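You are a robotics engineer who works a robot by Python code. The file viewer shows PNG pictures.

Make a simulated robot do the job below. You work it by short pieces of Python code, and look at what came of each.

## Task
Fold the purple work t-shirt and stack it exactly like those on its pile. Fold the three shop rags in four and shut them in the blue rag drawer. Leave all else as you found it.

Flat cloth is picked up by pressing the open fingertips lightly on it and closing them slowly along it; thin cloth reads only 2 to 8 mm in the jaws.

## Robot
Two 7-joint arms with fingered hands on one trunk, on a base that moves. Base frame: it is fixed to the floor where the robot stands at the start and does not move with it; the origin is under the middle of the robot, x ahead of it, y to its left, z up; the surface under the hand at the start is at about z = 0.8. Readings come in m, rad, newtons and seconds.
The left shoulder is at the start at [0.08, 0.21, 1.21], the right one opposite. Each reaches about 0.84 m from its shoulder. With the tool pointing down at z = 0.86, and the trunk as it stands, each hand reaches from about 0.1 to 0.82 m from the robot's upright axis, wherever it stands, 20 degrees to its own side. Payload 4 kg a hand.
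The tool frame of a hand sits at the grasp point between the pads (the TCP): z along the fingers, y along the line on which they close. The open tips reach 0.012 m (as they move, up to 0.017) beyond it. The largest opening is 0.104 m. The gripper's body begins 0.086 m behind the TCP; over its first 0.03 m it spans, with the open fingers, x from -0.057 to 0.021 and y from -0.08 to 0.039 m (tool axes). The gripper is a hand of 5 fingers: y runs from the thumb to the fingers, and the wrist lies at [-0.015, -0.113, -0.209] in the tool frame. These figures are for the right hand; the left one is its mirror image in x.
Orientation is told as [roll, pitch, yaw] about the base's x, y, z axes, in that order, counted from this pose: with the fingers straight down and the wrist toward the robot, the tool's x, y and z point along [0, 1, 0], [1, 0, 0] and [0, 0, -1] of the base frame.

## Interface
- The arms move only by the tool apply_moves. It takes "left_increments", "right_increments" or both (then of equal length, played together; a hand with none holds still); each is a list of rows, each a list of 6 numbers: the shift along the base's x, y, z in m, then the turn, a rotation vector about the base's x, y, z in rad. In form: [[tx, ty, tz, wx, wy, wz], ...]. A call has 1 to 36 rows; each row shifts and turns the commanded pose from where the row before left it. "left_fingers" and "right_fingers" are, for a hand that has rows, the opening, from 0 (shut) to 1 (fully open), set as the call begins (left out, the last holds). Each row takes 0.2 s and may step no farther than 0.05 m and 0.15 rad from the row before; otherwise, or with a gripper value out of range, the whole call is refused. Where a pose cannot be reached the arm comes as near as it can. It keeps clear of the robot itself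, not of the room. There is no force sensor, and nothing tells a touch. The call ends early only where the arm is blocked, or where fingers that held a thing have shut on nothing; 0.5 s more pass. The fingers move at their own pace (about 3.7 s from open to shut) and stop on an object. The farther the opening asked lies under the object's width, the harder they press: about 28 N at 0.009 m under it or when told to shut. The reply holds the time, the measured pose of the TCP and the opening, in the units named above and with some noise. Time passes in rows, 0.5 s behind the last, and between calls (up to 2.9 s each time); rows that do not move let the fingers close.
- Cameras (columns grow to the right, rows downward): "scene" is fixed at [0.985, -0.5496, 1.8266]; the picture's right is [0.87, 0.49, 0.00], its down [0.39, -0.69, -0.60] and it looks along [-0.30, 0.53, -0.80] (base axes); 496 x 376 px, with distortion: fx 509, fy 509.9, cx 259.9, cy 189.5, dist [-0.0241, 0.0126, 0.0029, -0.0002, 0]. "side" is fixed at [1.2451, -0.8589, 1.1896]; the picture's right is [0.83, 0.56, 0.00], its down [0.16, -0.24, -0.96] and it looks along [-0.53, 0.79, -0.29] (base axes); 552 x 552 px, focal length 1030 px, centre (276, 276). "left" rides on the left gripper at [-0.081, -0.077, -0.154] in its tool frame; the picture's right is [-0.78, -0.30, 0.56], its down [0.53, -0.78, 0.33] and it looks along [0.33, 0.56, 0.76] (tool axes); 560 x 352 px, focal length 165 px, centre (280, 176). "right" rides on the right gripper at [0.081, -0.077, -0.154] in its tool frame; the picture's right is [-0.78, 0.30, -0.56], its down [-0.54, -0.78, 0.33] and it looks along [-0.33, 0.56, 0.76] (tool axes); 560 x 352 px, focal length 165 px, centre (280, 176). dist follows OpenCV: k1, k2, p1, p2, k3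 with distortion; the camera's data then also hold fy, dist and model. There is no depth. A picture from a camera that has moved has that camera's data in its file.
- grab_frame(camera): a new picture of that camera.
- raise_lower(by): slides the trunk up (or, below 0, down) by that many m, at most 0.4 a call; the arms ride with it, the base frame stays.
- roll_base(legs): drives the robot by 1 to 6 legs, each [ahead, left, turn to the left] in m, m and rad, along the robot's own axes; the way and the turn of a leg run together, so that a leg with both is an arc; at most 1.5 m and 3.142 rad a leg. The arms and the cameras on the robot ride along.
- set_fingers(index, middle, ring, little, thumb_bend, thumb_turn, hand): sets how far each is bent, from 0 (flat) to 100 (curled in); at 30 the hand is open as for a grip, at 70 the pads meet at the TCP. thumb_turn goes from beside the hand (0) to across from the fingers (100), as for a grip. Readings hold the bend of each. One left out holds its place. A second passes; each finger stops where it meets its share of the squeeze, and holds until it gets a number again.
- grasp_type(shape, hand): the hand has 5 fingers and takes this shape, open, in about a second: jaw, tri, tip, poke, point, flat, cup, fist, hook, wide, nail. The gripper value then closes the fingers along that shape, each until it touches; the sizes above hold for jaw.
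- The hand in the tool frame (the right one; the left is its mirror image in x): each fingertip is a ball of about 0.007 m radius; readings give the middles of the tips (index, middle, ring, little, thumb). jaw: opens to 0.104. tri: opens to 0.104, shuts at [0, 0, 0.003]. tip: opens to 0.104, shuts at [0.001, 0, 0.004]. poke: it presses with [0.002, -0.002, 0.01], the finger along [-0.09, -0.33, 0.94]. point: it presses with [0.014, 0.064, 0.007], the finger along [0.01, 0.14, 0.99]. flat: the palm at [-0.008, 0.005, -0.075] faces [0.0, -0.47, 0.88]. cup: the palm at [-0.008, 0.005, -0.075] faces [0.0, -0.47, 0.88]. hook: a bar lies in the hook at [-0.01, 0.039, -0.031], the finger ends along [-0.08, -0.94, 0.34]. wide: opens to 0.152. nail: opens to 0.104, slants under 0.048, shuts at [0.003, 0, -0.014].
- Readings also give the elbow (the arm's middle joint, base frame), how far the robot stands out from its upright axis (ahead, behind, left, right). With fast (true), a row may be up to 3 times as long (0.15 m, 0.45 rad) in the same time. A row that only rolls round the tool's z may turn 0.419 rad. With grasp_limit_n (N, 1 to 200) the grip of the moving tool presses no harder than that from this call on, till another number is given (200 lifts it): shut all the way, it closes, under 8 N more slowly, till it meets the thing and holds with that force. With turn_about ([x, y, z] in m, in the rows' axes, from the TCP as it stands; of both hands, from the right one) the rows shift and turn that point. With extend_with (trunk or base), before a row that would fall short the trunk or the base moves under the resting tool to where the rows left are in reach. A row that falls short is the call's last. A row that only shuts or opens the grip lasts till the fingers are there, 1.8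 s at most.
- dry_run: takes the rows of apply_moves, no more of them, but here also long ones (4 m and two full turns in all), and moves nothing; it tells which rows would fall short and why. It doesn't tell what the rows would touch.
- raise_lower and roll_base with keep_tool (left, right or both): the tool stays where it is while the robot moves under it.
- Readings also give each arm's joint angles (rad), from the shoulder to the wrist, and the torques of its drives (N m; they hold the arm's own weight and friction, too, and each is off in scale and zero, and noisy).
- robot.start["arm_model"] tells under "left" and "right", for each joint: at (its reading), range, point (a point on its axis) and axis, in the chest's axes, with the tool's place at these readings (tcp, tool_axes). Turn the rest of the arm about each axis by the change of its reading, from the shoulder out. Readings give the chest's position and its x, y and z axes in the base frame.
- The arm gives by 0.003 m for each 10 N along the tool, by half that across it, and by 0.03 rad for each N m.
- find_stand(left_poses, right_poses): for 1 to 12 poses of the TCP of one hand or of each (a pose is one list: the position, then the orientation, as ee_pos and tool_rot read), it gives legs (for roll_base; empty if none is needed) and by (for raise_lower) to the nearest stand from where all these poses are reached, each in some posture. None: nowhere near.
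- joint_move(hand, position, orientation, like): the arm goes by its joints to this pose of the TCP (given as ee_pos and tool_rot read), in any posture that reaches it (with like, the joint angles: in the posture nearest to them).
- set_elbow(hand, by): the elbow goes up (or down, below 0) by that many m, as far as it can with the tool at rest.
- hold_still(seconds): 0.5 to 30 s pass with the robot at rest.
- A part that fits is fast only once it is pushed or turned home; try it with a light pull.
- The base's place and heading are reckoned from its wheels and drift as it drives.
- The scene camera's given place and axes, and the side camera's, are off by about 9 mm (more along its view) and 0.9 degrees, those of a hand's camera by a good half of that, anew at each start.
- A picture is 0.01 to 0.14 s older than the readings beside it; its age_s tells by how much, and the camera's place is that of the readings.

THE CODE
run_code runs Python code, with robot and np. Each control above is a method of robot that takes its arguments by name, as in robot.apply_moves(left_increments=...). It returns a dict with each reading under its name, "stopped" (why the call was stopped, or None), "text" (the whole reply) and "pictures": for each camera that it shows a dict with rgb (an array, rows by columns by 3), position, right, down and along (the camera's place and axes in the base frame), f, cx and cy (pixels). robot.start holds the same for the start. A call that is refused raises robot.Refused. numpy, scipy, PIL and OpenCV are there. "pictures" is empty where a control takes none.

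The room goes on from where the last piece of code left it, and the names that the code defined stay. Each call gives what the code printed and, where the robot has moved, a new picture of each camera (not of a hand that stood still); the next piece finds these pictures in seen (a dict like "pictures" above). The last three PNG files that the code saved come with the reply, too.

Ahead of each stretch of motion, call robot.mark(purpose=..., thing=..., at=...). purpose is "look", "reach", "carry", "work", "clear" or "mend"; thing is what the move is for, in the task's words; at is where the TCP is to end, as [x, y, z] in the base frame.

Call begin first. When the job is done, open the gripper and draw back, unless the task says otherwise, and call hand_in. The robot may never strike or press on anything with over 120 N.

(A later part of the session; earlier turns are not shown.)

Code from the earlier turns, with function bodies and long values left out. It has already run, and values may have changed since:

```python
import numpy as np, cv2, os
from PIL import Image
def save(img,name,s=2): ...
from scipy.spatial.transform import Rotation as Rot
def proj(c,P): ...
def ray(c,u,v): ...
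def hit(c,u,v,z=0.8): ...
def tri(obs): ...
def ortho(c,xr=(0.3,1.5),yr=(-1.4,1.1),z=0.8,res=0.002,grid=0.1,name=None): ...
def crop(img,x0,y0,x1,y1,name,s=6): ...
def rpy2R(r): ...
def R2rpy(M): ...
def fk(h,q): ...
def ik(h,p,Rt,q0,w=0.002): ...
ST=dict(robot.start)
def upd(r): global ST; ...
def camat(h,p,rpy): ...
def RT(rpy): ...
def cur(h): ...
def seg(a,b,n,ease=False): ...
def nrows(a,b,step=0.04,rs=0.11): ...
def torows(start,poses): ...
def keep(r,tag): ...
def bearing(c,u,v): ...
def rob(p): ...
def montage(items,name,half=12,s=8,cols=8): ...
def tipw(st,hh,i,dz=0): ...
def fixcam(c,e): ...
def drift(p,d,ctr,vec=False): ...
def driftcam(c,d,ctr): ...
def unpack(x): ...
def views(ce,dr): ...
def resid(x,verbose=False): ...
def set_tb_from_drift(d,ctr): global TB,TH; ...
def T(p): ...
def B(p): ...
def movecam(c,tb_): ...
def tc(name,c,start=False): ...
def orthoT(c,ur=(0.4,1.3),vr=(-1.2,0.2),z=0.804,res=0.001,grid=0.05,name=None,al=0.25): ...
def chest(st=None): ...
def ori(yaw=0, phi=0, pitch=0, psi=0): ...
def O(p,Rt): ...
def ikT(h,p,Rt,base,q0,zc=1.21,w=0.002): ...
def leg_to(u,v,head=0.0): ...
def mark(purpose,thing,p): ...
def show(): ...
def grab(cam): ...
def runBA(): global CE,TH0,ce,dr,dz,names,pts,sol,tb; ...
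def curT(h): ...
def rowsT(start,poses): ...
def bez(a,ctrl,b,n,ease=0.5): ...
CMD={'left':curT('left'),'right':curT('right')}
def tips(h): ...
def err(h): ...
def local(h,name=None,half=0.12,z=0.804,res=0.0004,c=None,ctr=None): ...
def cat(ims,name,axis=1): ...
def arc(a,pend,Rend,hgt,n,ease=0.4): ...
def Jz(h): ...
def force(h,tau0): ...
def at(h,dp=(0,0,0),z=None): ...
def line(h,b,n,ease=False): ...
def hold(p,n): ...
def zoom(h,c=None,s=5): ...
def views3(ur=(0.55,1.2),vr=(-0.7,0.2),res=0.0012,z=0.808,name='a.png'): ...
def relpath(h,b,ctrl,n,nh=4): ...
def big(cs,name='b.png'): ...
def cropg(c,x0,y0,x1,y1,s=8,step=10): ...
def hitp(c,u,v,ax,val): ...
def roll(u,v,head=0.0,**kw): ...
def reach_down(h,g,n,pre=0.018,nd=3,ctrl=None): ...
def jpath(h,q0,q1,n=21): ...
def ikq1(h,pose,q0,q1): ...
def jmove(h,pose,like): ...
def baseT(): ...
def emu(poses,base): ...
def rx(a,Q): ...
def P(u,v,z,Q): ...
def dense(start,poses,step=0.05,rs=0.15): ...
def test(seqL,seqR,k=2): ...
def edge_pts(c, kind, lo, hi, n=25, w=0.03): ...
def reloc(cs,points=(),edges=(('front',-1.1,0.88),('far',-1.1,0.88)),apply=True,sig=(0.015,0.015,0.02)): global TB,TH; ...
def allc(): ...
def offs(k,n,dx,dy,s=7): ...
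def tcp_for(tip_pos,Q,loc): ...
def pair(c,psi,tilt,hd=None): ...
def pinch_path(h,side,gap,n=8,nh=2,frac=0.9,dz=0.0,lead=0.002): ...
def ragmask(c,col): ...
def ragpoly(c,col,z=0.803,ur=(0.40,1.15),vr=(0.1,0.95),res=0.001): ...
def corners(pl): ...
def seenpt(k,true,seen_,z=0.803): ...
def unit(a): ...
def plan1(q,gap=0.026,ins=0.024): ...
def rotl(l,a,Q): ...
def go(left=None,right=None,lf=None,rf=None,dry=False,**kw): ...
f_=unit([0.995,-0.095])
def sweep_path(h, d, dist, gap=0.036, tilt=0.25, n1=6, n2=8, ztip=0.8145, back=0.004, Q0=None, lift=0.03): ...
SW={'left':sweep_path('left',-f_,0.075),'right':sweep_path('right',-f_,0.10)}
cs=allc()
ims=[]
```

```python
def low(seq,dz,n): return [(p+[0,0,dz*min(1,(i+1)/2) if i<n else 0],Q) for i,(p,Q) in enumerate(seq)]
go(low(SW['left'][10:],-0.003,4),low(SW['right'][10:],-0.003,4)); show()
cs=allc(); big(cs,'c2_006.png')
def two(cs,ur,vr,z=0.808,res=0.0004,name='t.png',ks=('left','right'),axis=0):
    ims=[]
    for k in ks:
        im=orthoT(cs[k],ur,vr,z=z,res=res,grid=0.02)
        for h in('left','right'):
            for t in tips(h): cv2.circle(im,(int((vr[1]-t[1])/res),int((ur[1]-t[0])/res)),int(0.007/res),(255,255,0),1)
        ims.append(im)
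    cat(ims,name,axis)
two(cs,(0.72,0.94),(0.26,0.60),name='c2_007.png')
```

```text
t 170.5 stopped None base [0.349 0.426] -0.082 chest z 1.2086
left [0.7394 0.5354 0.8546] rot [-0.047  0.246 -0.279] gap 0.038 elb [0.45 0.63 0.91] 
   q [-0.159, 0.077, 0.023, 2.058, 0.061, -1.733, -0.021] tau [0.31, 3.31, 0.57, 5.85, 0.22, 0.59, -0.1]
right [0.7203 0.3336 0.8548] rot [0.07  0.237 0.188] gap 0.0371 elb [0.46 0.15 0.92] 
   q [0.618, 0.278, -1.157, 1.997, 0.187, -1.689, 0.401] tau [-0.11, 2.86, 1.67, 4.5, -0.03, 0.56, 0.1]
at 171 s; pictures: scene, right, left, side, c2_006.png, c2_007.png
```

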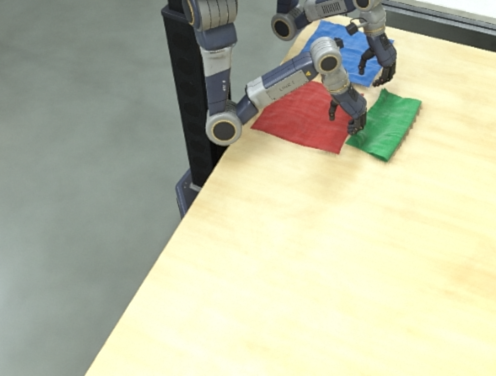

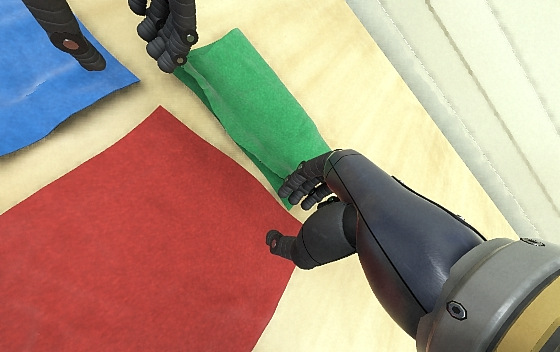

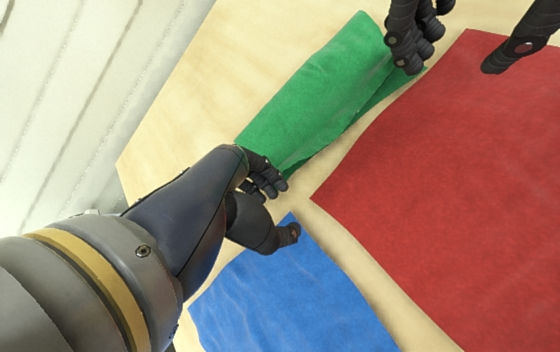

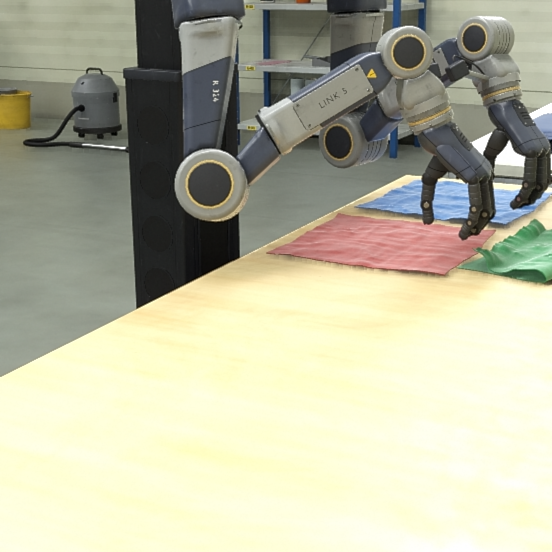

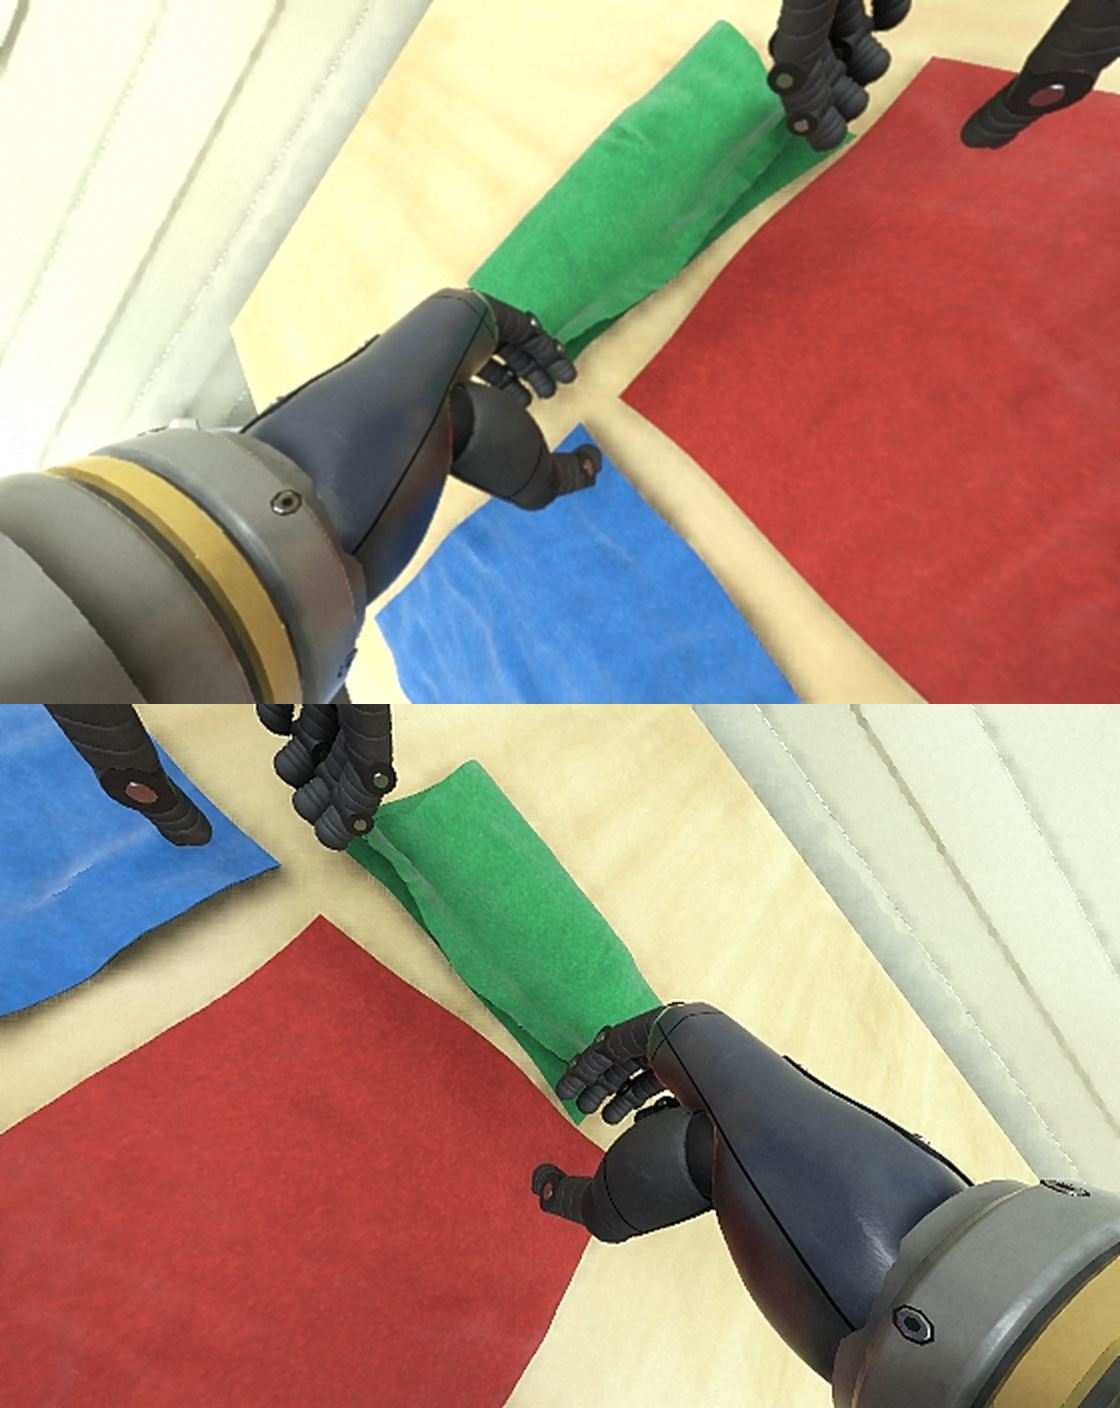

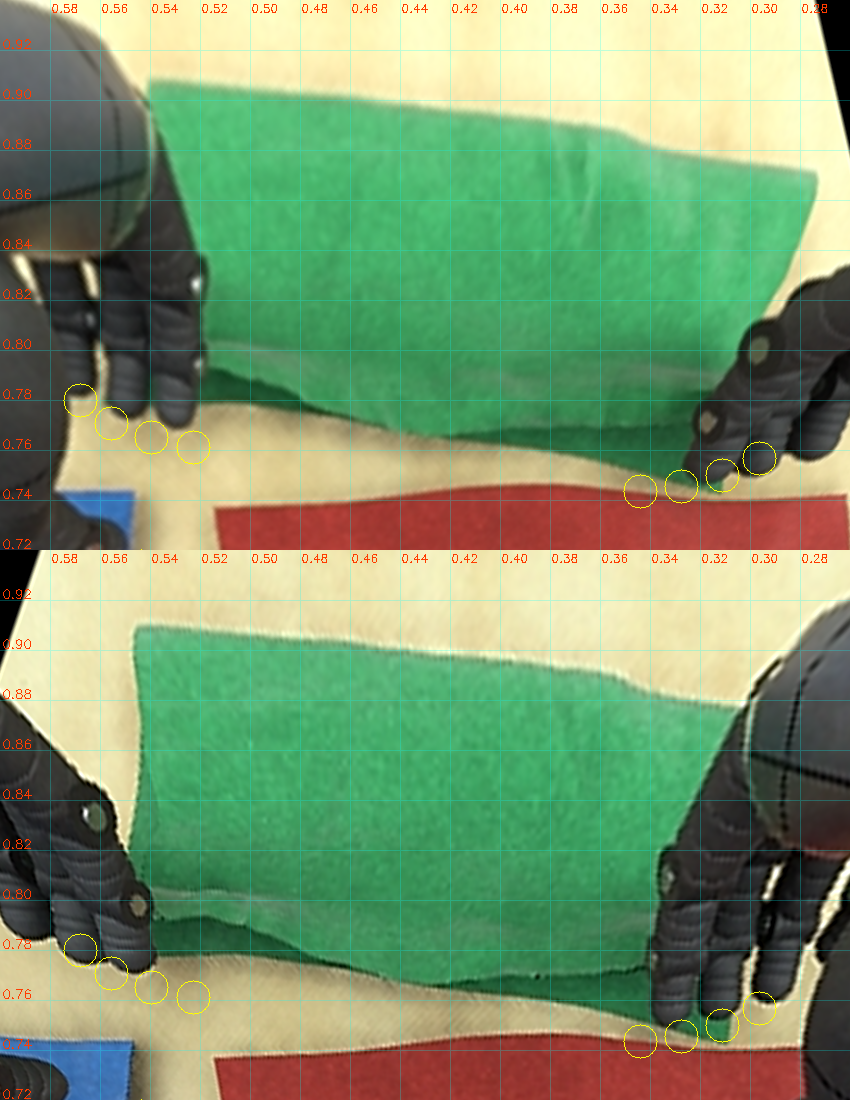

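```python
cs=allc()
im=cs['side']['rgb'][200:300,440:552]; a=np.array(Image.fromarray(im).resize((112*8,800),Image.LANCZOS))
im=cs['scene']['rgb'][75:175,335:435]; b=np.array(Image.fromarray(im).resize((800,800),Image.LANCZOS))
cat([a,b],'c2_008.png')
for z in (0.80,0.81,0.82,0.83): print(z,proj(cs['side'],np.array([0.78,0.31,z])).round(1),proj(cs['side'],np.array([0.79,0.55,z])).round(1))
```

```text
0.8 [483.4 270.9] [535.7 231.2]
0.81 [483.7 263.6] [536.1 224.8]
0.82 [484.1 256.4] [536.5 218.4]
0.83 [484.5 249.1] [537.  211.9]
at 171 s; pictures: c2_008.png
```

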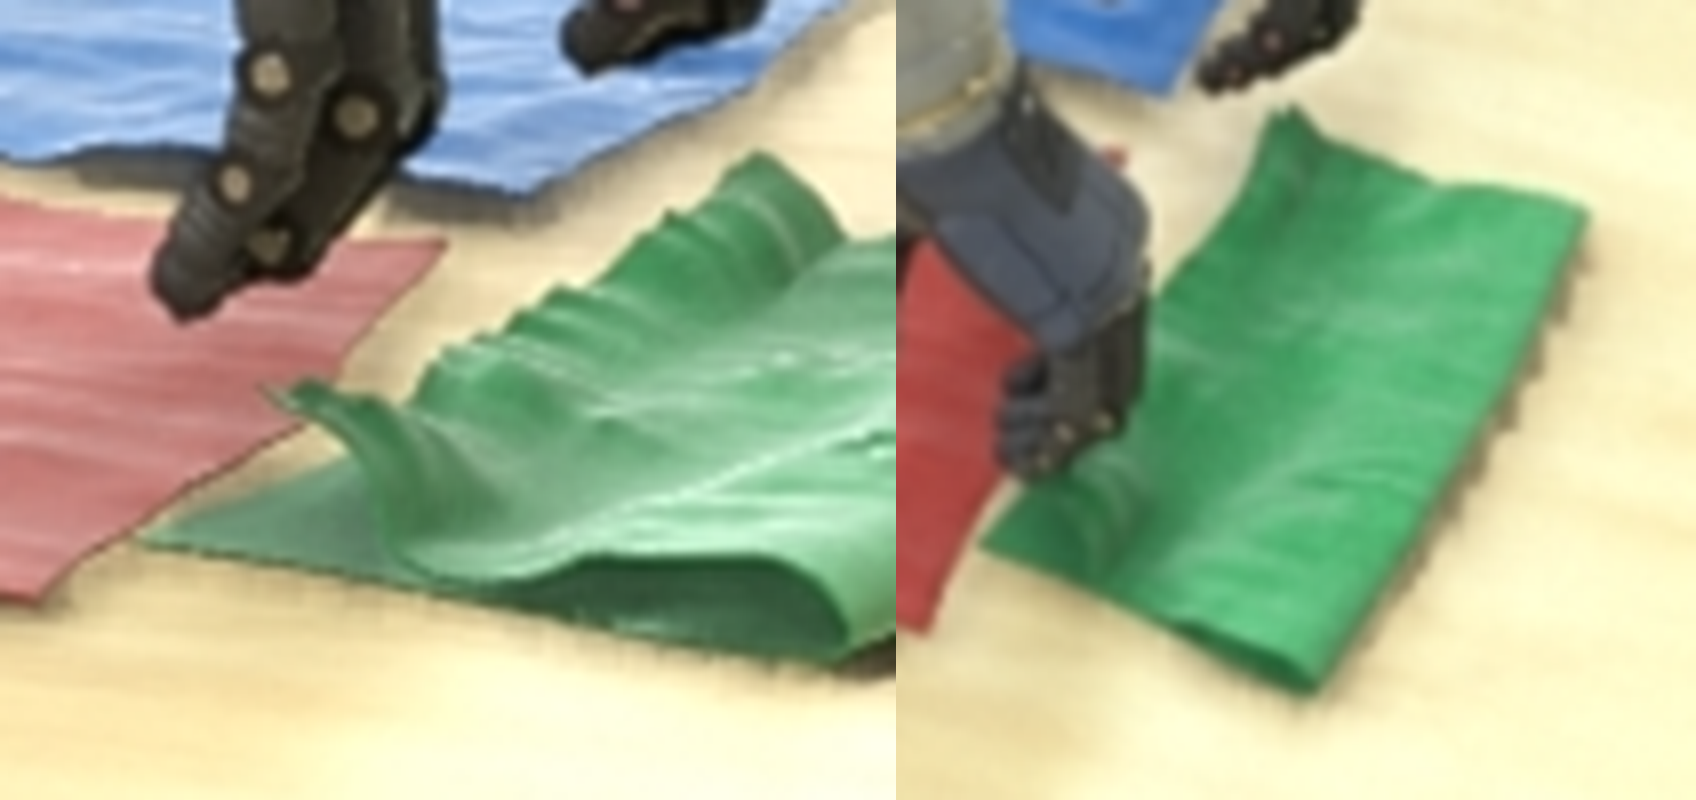

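```python
loc=np.array([0,0.025,0.004])
def tippath(h,pts,loc=loc):
    Q=CMD[h][1]; return [(np.array(p)-Q@loc,Q) for p in pts]
pR=[(0.76,0.336,0.848),(0.785,0.334,0.846),(0.802,0.332,0.838),(0.801,0.332,0.826),(0.792,0.333,0.817),(0.782,0.334,0.8105),(0.776,0.335,0.8065),(0.776,0.335,0.806),(0.776,0.335,0.806)]
pL=[(0.775,0.527,0.846),(0.798,0.525,0.842),(0.816,0.523,0.833),(0.816,0.523,0.823),(0.808,0.524,0.815),(0.799,0.525,0.8105),(0.793,0.525,0.8065),(0.793,0.525,0.806),(0.793,0.525,0.806)]
tau0={h:np.array(ST[h+'_joint torques']) for h in CMD}
mark('work','green shop rag: pat the raised edge flat',tippath('right',pR)[-1][0])
go(tippath('left',pL),tippath('right',pR)); show(); print([ (h,force(h,tau0[h]),err(h)) for h in CMD]); print(tips('left').round(4),tips('right').round(4))
cs=allc()
def sidez(cs,name,box=(200,300,440,552),box2=(75,175,335,435)):
    im=cs['side']['rgb'][box[0]:box[1],box[2]:box[3]]; k=600/im.shape[0]; a=np.array(Image.fromarray(im).resize((int(im.shape[1]*k),600),Image.LANCZOS))
    im=cs['scene']['rgb'][box2[0]:box2[1],box2[2]:box2[3]]; k=600/im.shape[0]; b=np.array(Image.fromarray(im).resize((int(im.shape[1]*k),600),Image.LANCZOS))
    cat([a,b],name)
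sidez(cs,'c2_009.png')
```

```text
t 172.9 stopped None base [0.349 0.426] -0.082 chest z 1.2087
left [0.7711 0.5313 0.8188] rot [-0.047  0.237 -0.279] gap 0.0367 elb [0.46 0.63 0.91] 
   q [-0.15, 0.103, 0.024, 1.887, 0.065, -1.583, -0.04] tau [-0.25, 2.22, 0.16, 4.42, 0.13, -0.05, -0.08]
right [0.7541 0.331  0.8182] rot [0.07  0.23  0.188] gap 0.0369 elb [0.46 0.15 0.92] 
   q [0.586, 0.297, -1.11, 1.824, 0.202, -1.532, 0.36] tau [-0.09, 2.41, 0.66, 3.09, 0.03, 0.12, 0.07]
[('left', (array([0.5, 1.1, 3.8]), 3.9), (array([ 0.4, -0.2,  2.8]), array([-0.005, -0.008, -0.002]))), ('right', (array([ 0.3, -0. ,  4.1]), 4.3), (array([0.9, 0.7, 2.4]), array([ 0.002, -0.01 , -0.003])))]
[[0.7915 0.5195 0.8092]
 [0.7955 0.5358 0.8091]
 [0.8023 0.5512 0.812 ]
 [0.8115 0.5639 0.8223]
 [0.745  0.5394 0.8221]] [[0.7761 0.342  0.8094]
 [0.7781 0.325  0.8091]
 [0.7835 0.3085 0.8102]
 [0.7906 0.2935 0.8199]
 [0.7287 0.3269 0.8217]]
at 173 s; pictures: scene, right, left, side, c2_009.png
```

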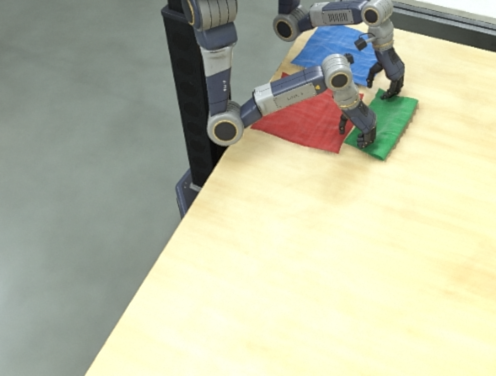

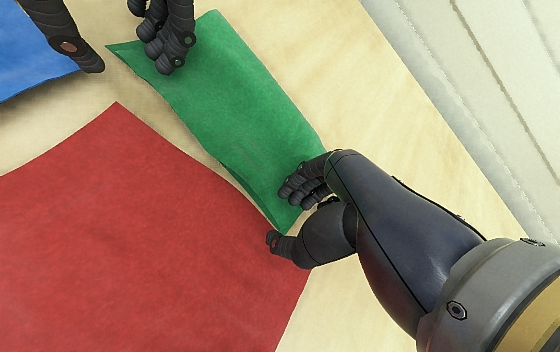

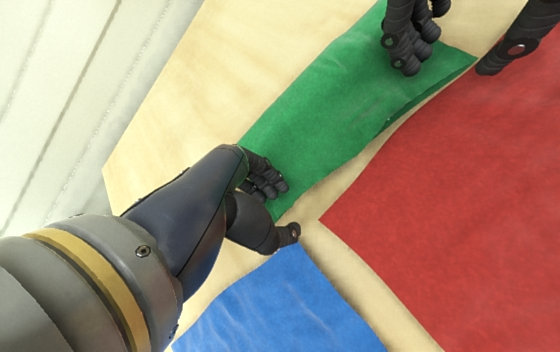

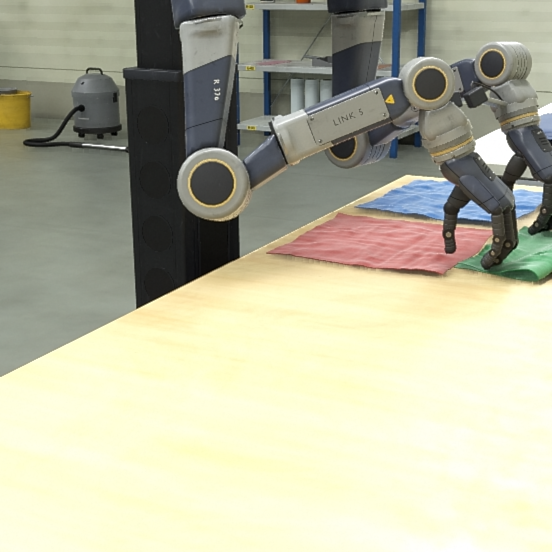

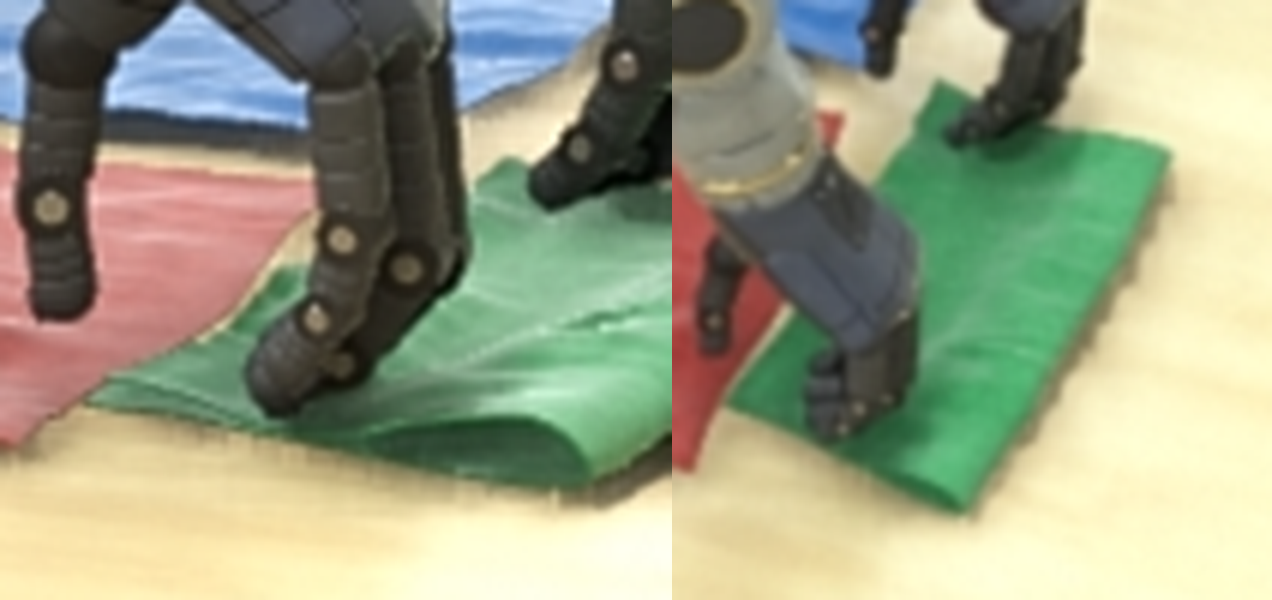

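```python
two(cs,(0.70,0.94),(0.26,0.60),z=0.804,name='c2_010.png')
for k in('left','right','scene'):
    pl=ragpoly(cs[k],'green',z=0.805); print(k,corners(pl))
```

```text
left {'FL': array([0.901, 0.524]), 'FR': array([0.864, 0.283]), 'NL': array([0.773, 0.558]), 'NR': array([0.742, 0.31 ])}
right {'FL': array([0.902, 0.551]), 'FR': array([0.869, 0.32 ]), 'NL': array([0.771, 0.56 ]), 'NR': array([0.74 , 0.308])}
scene {'FL': array([0.893, 0.549]), 'FR': array([0.861, 0.284]), 'NL': array([0.776, 0.554]), 'NR': array([0.746, 0.304])}
at 173 s; pictures: c2_010.png
```

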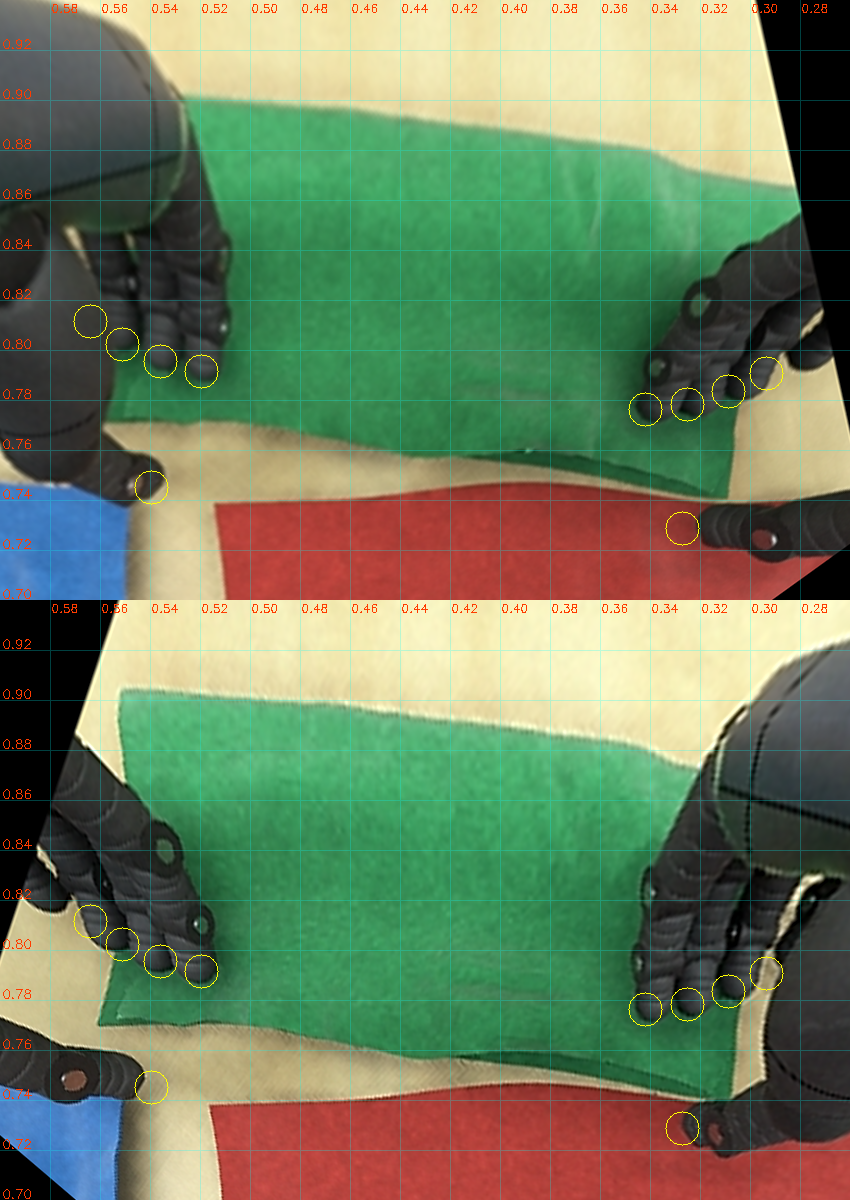

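```python
def plan2(q,h,gap=0.05,ins=0.009,extra=0.004,zg=0.8095):
    FL,FR,NL,NR=[np.array(q[k],float) for k in('FL','FR','NL','NR')]
    a,b=((FL+NL)/2,(FR+NR)/2) if h=='right' else ((FR+NR)/2,(FL+NL)/2)
    y=unit(a-b); l=np.array([-y[1],y[0]]); yaw=np.arctan2(y[1],y[0]); Q0=ori(yaw); tipd=gap/2+0.007
    g=a-(ins+tipd)*y; back=ins+2*tipd
    e=b+(back-extra+0.008)*y
    return dict(g=P(g[0],g[1],zg,rotl(l,-0.012,Q0)),e=np.r_[e,0.826],Q0=Q0,y=y,l=l,a=a,b=b)
G=dict(FL=(0.898,0.550),FR=(0.862,0.285),NL=(0.771,0.559),NR=(0.740,0.308))
p2=plan2(G,'right'); print(p2['g'][0],p2['e'],p2['y'])
top=(p2['g'][0]+[0,0,0.035],p2['g'][1])
c0=CMD['right']; up=(c0[0]+[0,0,0.015],c0[1])
R_=[up]+bez(up,[c0[0]+[0.005,0.01,0.08],top[0]+[0,-0.03,0.04]],top,11,0.3)
c1=CMD['left']; upl=(c1[0]+[0,0,0.015],c1[1]); park=P(0.73,0.72,0.90,ori(-0.25))
L_=[upl]+bez(upl,[c1[0]+[0,0.02,0.08]],park,9,0.3)+hold(park,2)
go(L_,R_,dry=True)
pin=(p2['g'][0]-np.r_[p2['y'],0]*0.02,p2['g'][1]); Ar=arc(pin,p2['e'],rotl(p2['l'],-0.35,p2['Q0']),0.045,10)
sw=(np.r_[p2['b']-p2['y']*0.03,0.824],rotl(p2['l'],0.25,p2['Q0']))
seq=R_+seg(top,p2['g'],2)+[pin]+Ar+seg(Ar[-1],sw,6)
go(None,seq,dry=True);
```

```text
[0.82922067 0.51384131 0.8095    ] [0.81091483 0.372859   0.826     ] [0.12876404 0.99167526]
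every row is in reach
every row is in reach
at 173 s; pictures: scene, side
```

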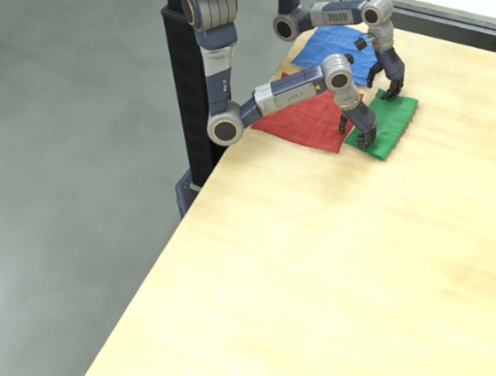

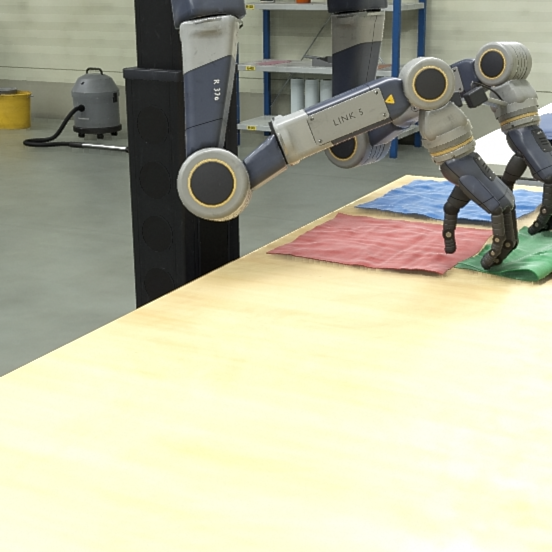

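```python
mark('reach','green shop rag: left end, for the second fold',p2['g'][0])
go(L_,R_,lf=0.48,rf=0.48); show()
cs=allc(); two(cs,(0.70,0.94),(0.26,0.60),z=0.804,name='c2_011.png'); sidez(cs,'c2_012.png')
```

```text
t 176.3 stopped None base [0.349 0.426] -0.082 chest z 1.2089
left [0.7296 0.72   0.8996] rot [ 0.    -0.002 -0.251] gap 0.0504 elb [0.45 0.62 0.91] 
   q [0.316, 0.056, 0.429, 2.185, 0.49, -1.78, -0.703] tau [-0.52, 2.32, 0.13, 5.56, 0.85, 0.89, 0.02]
right [0.8293 0.5139 0.8448] rot [ 0.002 -0.012  1.445] gap 0.0503 elb [0.63 0.18 1.  ] 
   q [0.005, 0.853, -0.991, 1.161, 1.1, -1.166, -0.709] tau [0.14, 8.54, 4.47, 4.19, 0.44, 0.65, 0.05]
at 176 s; pictures: scene, right, left, side, c2_011.png, c2_012.png
```

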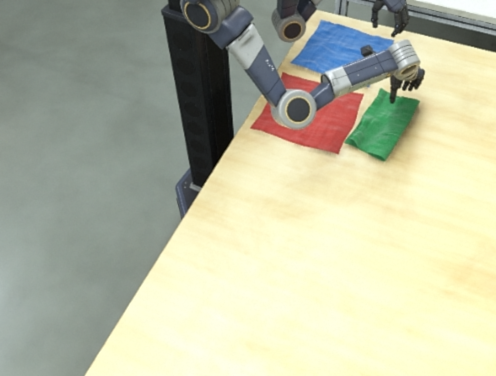

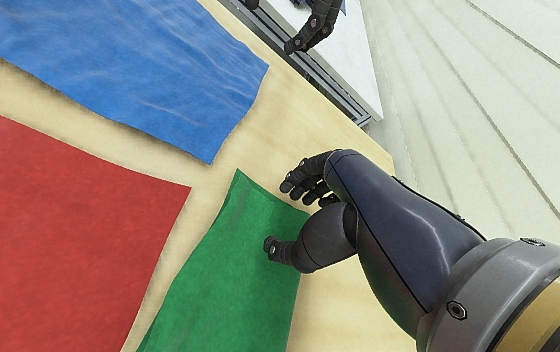

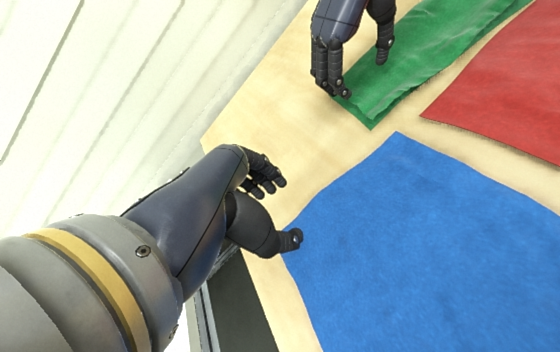

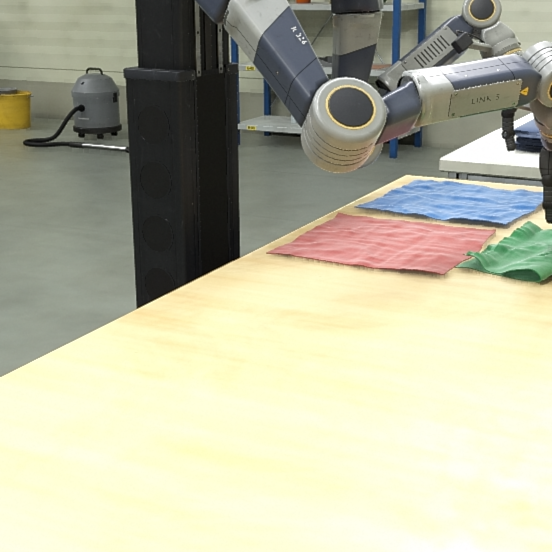

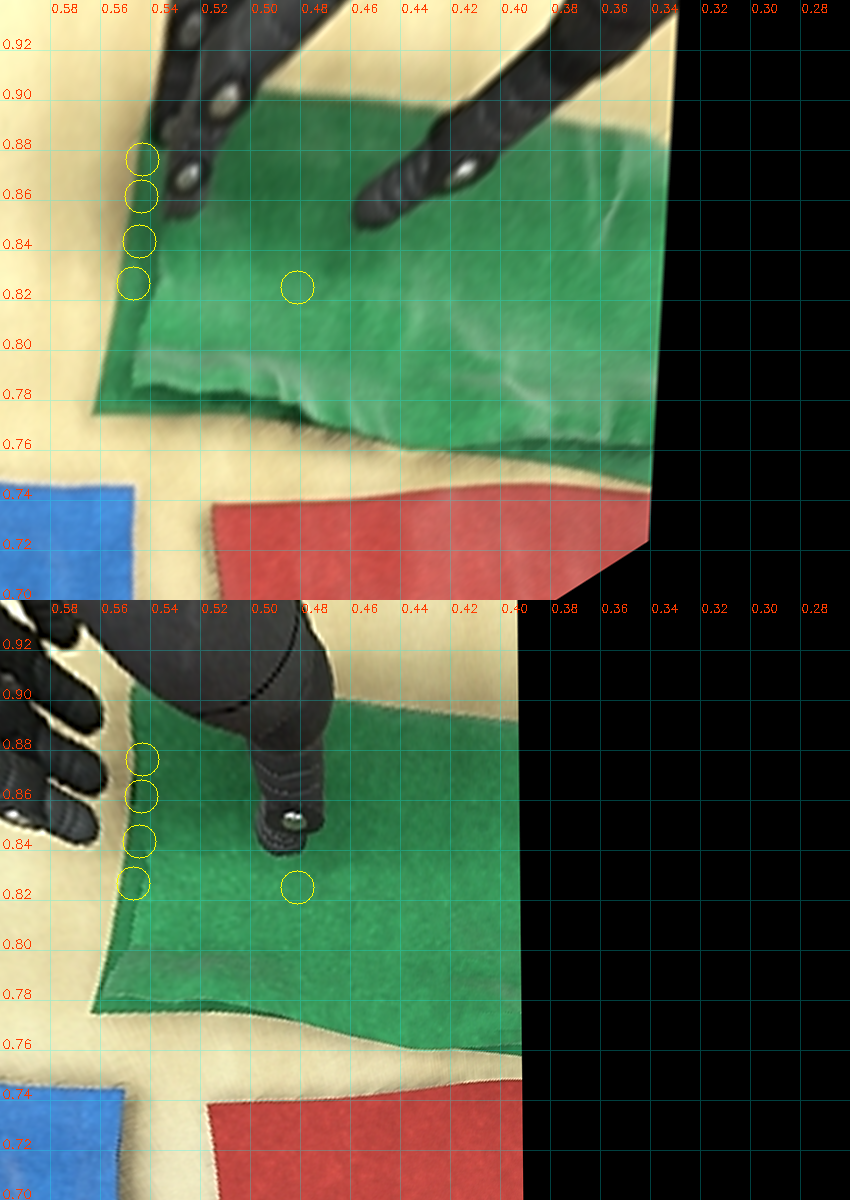

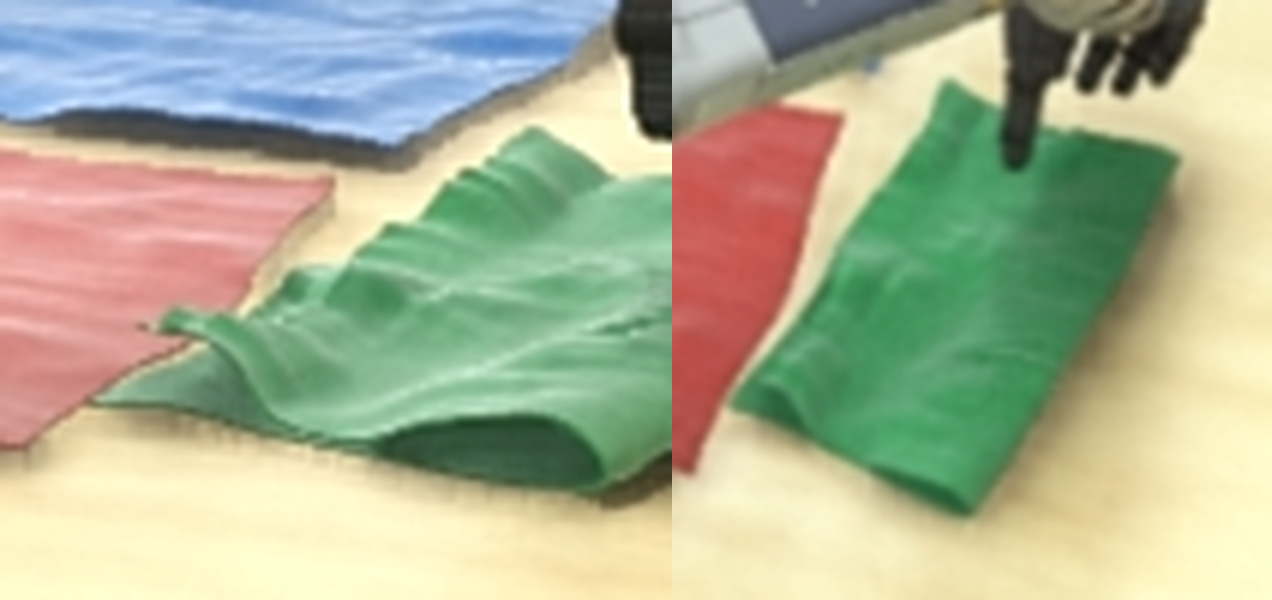

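```python
gap=0.046
G=dict(FL=(0.900,0.548),FR=(0.862,0.285),NL=(0.775,0.558),NR=(0.740,0.308))
p2=plan2(G,'right',gap=gap,ins=0.012,zg=0.8098)
tau0=np.array(ST['right_joint torques'])
mark('reach','green shop rag: pinch both layers at the left end',p2['g'][0])
mid=(p2['g'][0]+[0,0,0.012],p2['g'][1])
go(None,line('right',mid,2)+seg(mid,p2['g'],2),rf=gap/0.104)
print(force('right',tau0),err('right')); print(tips('right').round(4))
go(None,pinch_path('right',-1,gap,n=8,nh=2,frac=0.8),rf=0)
show(); print(np.round(ST['right_fingertips'],4)); print(force('right',tau0))
cs=allc(); big(cs,'c2_013.png'); sidez(cs,'c2_014.png')
```

```text
(array([-0.1, -0.8,  5.6]), 5.3) (array([ 0.1, -0.2,  3.5]), array([ 0.004, -0.003,  0.001]))
[[0.8294 0.5416 0.81  ]
 [0.8463 0.5394 0.8101]
 [0.8635 0.5384 0.814 ]
 [0.8792 0.5381 0.8257]
 [0.8271 0.4805 0.8098]]
t 179.9 stopped None base [0.349 0.426] -0.082 chest z 1.2085
left [0.7293 0.72   0.8997] rot [ 0.    -0.003 -0.251] gap 0.0504 elb [0.45 0.62 0.91] 
   q [0.316, 0.058, 0.428, 2.185, 0.489, -1.782, -0.703] tau [0.14, 2.66, 0.55, 5.46, 0.81, 0.77, -0.03]
right [0.8301 0.4942 0.8141] rot [-0.004 -0.017  1.429] gap 0.0 elb [0.62 0.16 0.99] 
   q [0.066, 0.794, -1.021, 1.148, 1.098, -1.115, -0.777] tau [0.36, 5.8, 1.63, 2.59, -0.19, 0.25, 0.06]
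[[ 0.0057  0.0019  0.0042]
 [-0.0107  0.0019  0.0046]
 [-0.028   0.0005 -0.0002]
 [-0.0428  0.0024 -0.0134]
 [ 0.0005 -0.0146  0.0045]]
(array([1.2, 0.6, 6.8]), 7.6)
at 180 s; pictures: scene, right, side, c2_013.png, c2_014.png
```

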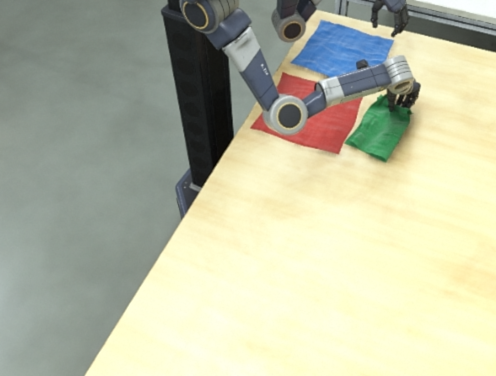

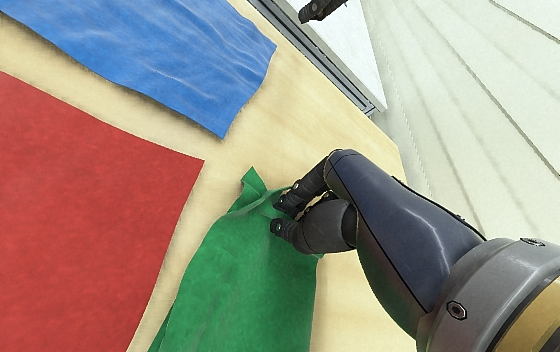

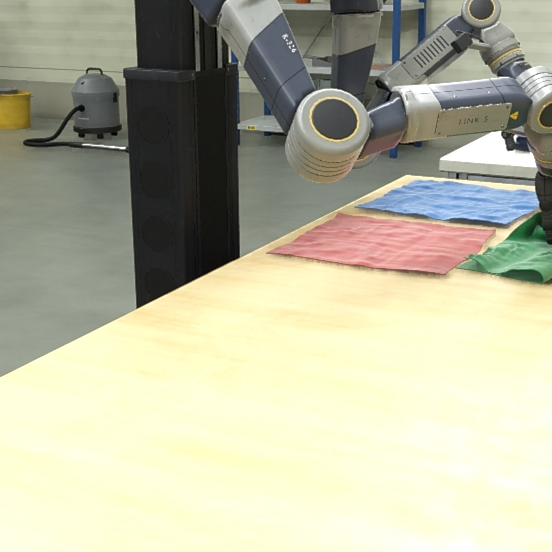

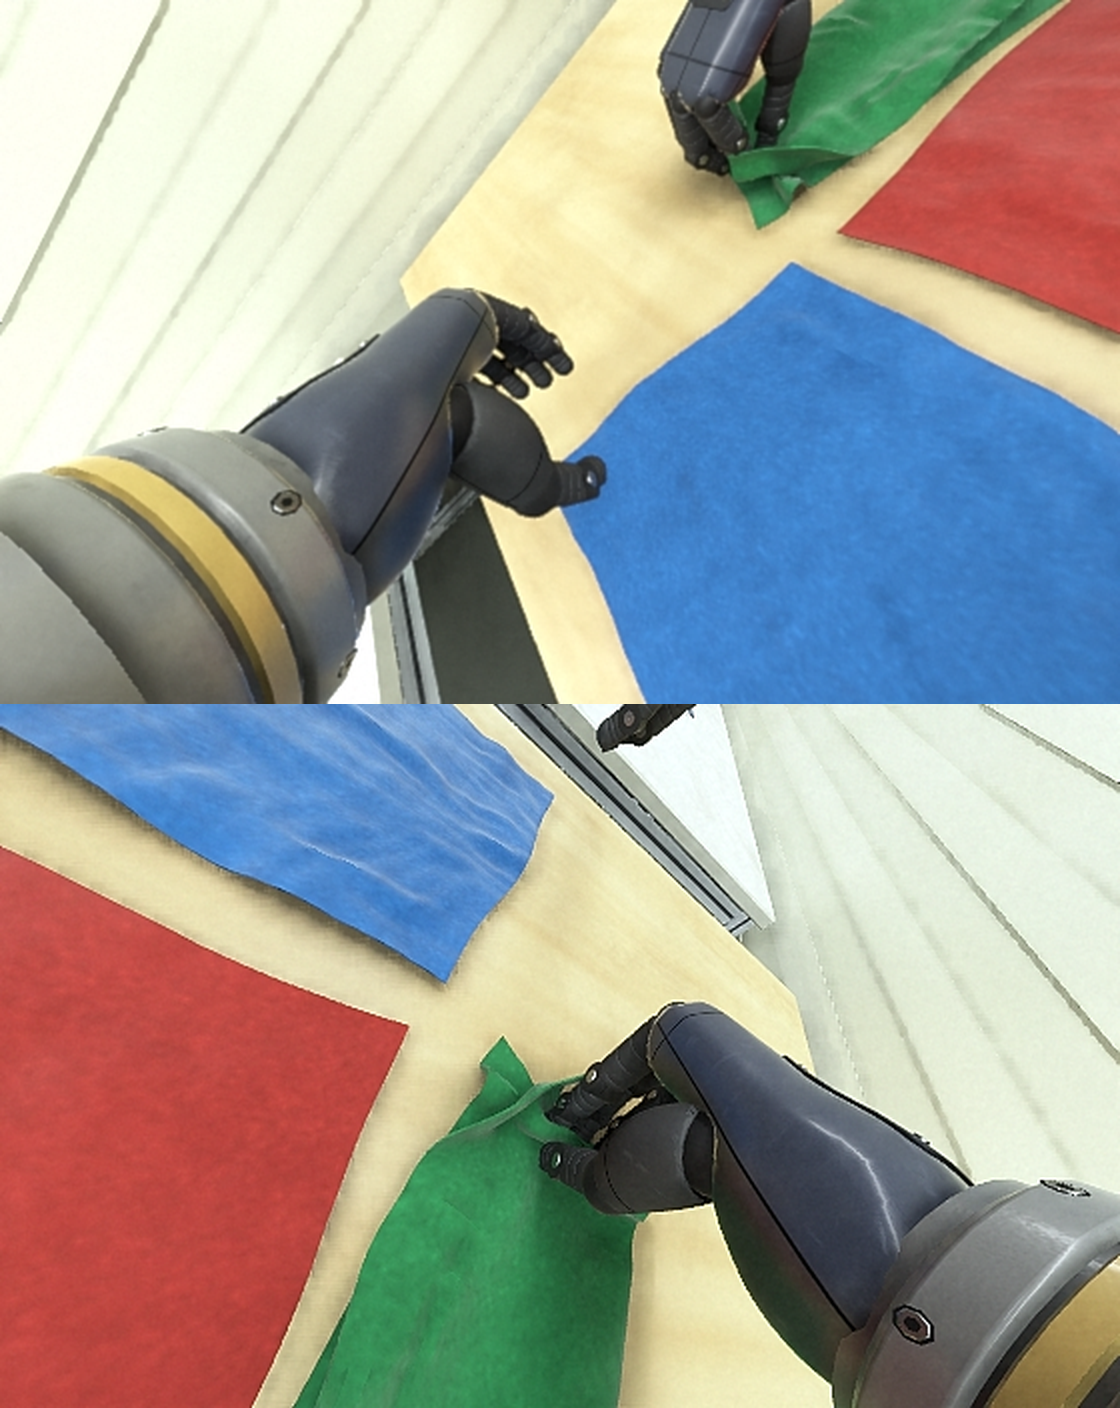

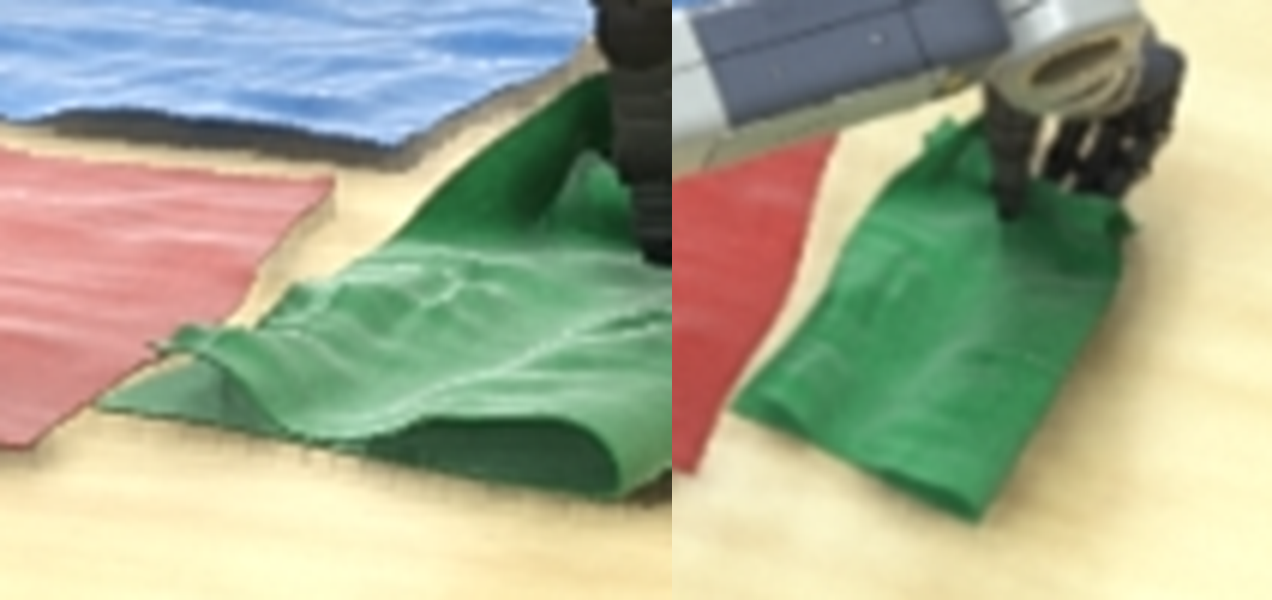

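```python
a=np.array(Image.fromarray(cs['left']['rgb'][40:130,320:440]).resize((960,720),Image.LANCZOS))
b=np.array(Image.fromarray(cs['right']['rgb'][155:275,200:340]).resize((840,720),Image.LANCZOS))
g=lambda x:(255*(x/255.)**0.7).astype(np.uint8)
cat([g(a),g(b)],'c2_015.png')
```

```text
at 180 s; pictures: c2_015.png
```

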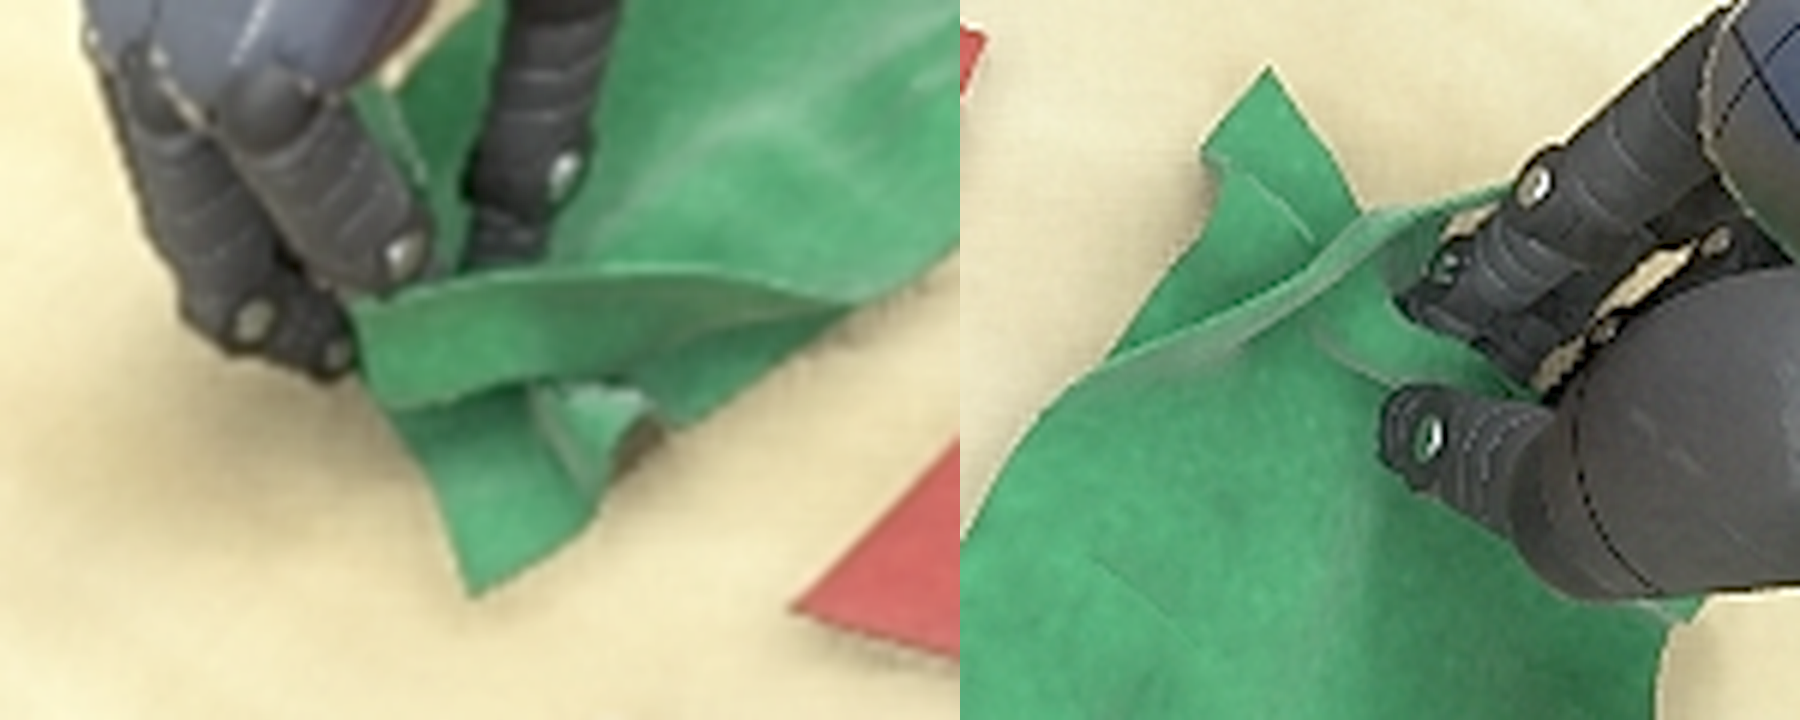

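```python
Ar=arc(CMD['right'],p2['e'],rotl(p2['l'],-0.35,p2['Q0']),0.05,12)
print([p.round(3).tolist() for p,_ in Ar])
mark('work','green shop rag: second fold',p2['e'])
go(None,Ar); show(); print(np.round(ST['right_fingertips'],4))
cs=allc(); big(cs,'c2_016.png'); sidez(cs,'c2_017.png'); two(cs,(0.70,0.94),(0.24,0.58),z=0.804,name='c2_018.png',ks=('left','right','scene'),res=0.0006,axis=1)
```

```text
[[0.829, 0.49, 0.819], [0.828, 0.484, 0.831], [0.826, 0.475, 0.843], [0.825, 0.463, 0.855], [0.823, 0.449, 0.863], [0.82, 0.432, 0.868], [0.818, 0.416, 0.868], [0.816, 0.402, 0.863], [0.814, 0.39, 0.855], [0.813, 0.381, 0.845], [0.812, 0.375, 0.835], [0.812, 0.372, 0.826]]
t 182.8 stopped None base [0.349 0.426] -0.082 chest z 1.209
left [0.7301 0.7194 0.9   ] rot [ 0.    -0.002 -0.251] gap 0.0504 elb [0.45 0.62 0.91] 
   q [0.316, 0.059, 0.428, 2.183, 0.489, -1.78, -0.703] tau [-0.16, 2.64, 0.27, 5.63, 0.81, 0.84, -0.05]
right [0.8118 0.3708 0.8261] rot [-0.002 -0.353  1.431] gap 0.0 elb [0.51 0.11 0.94] 
   q [0.576, 0.513, -0.925, 1.333, 1.347, -1.3, -1.293] tau [0.4, 5.14, 3.05, 4.71, 0.75, 0.39, 0.05]
[[ 0.0072  0.0029  0.0042]
 [-0.011   0.0041  0.0046]
 [-0.0281  0.0004  0.0011]
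 [-0.0428  0.0024 -0.0134]
 [ 0.0006 -0.0119  0.0034]]
at 183 s; pictures: scene, right, side, c2_016.png, c2_017.png, c2_018.png
```

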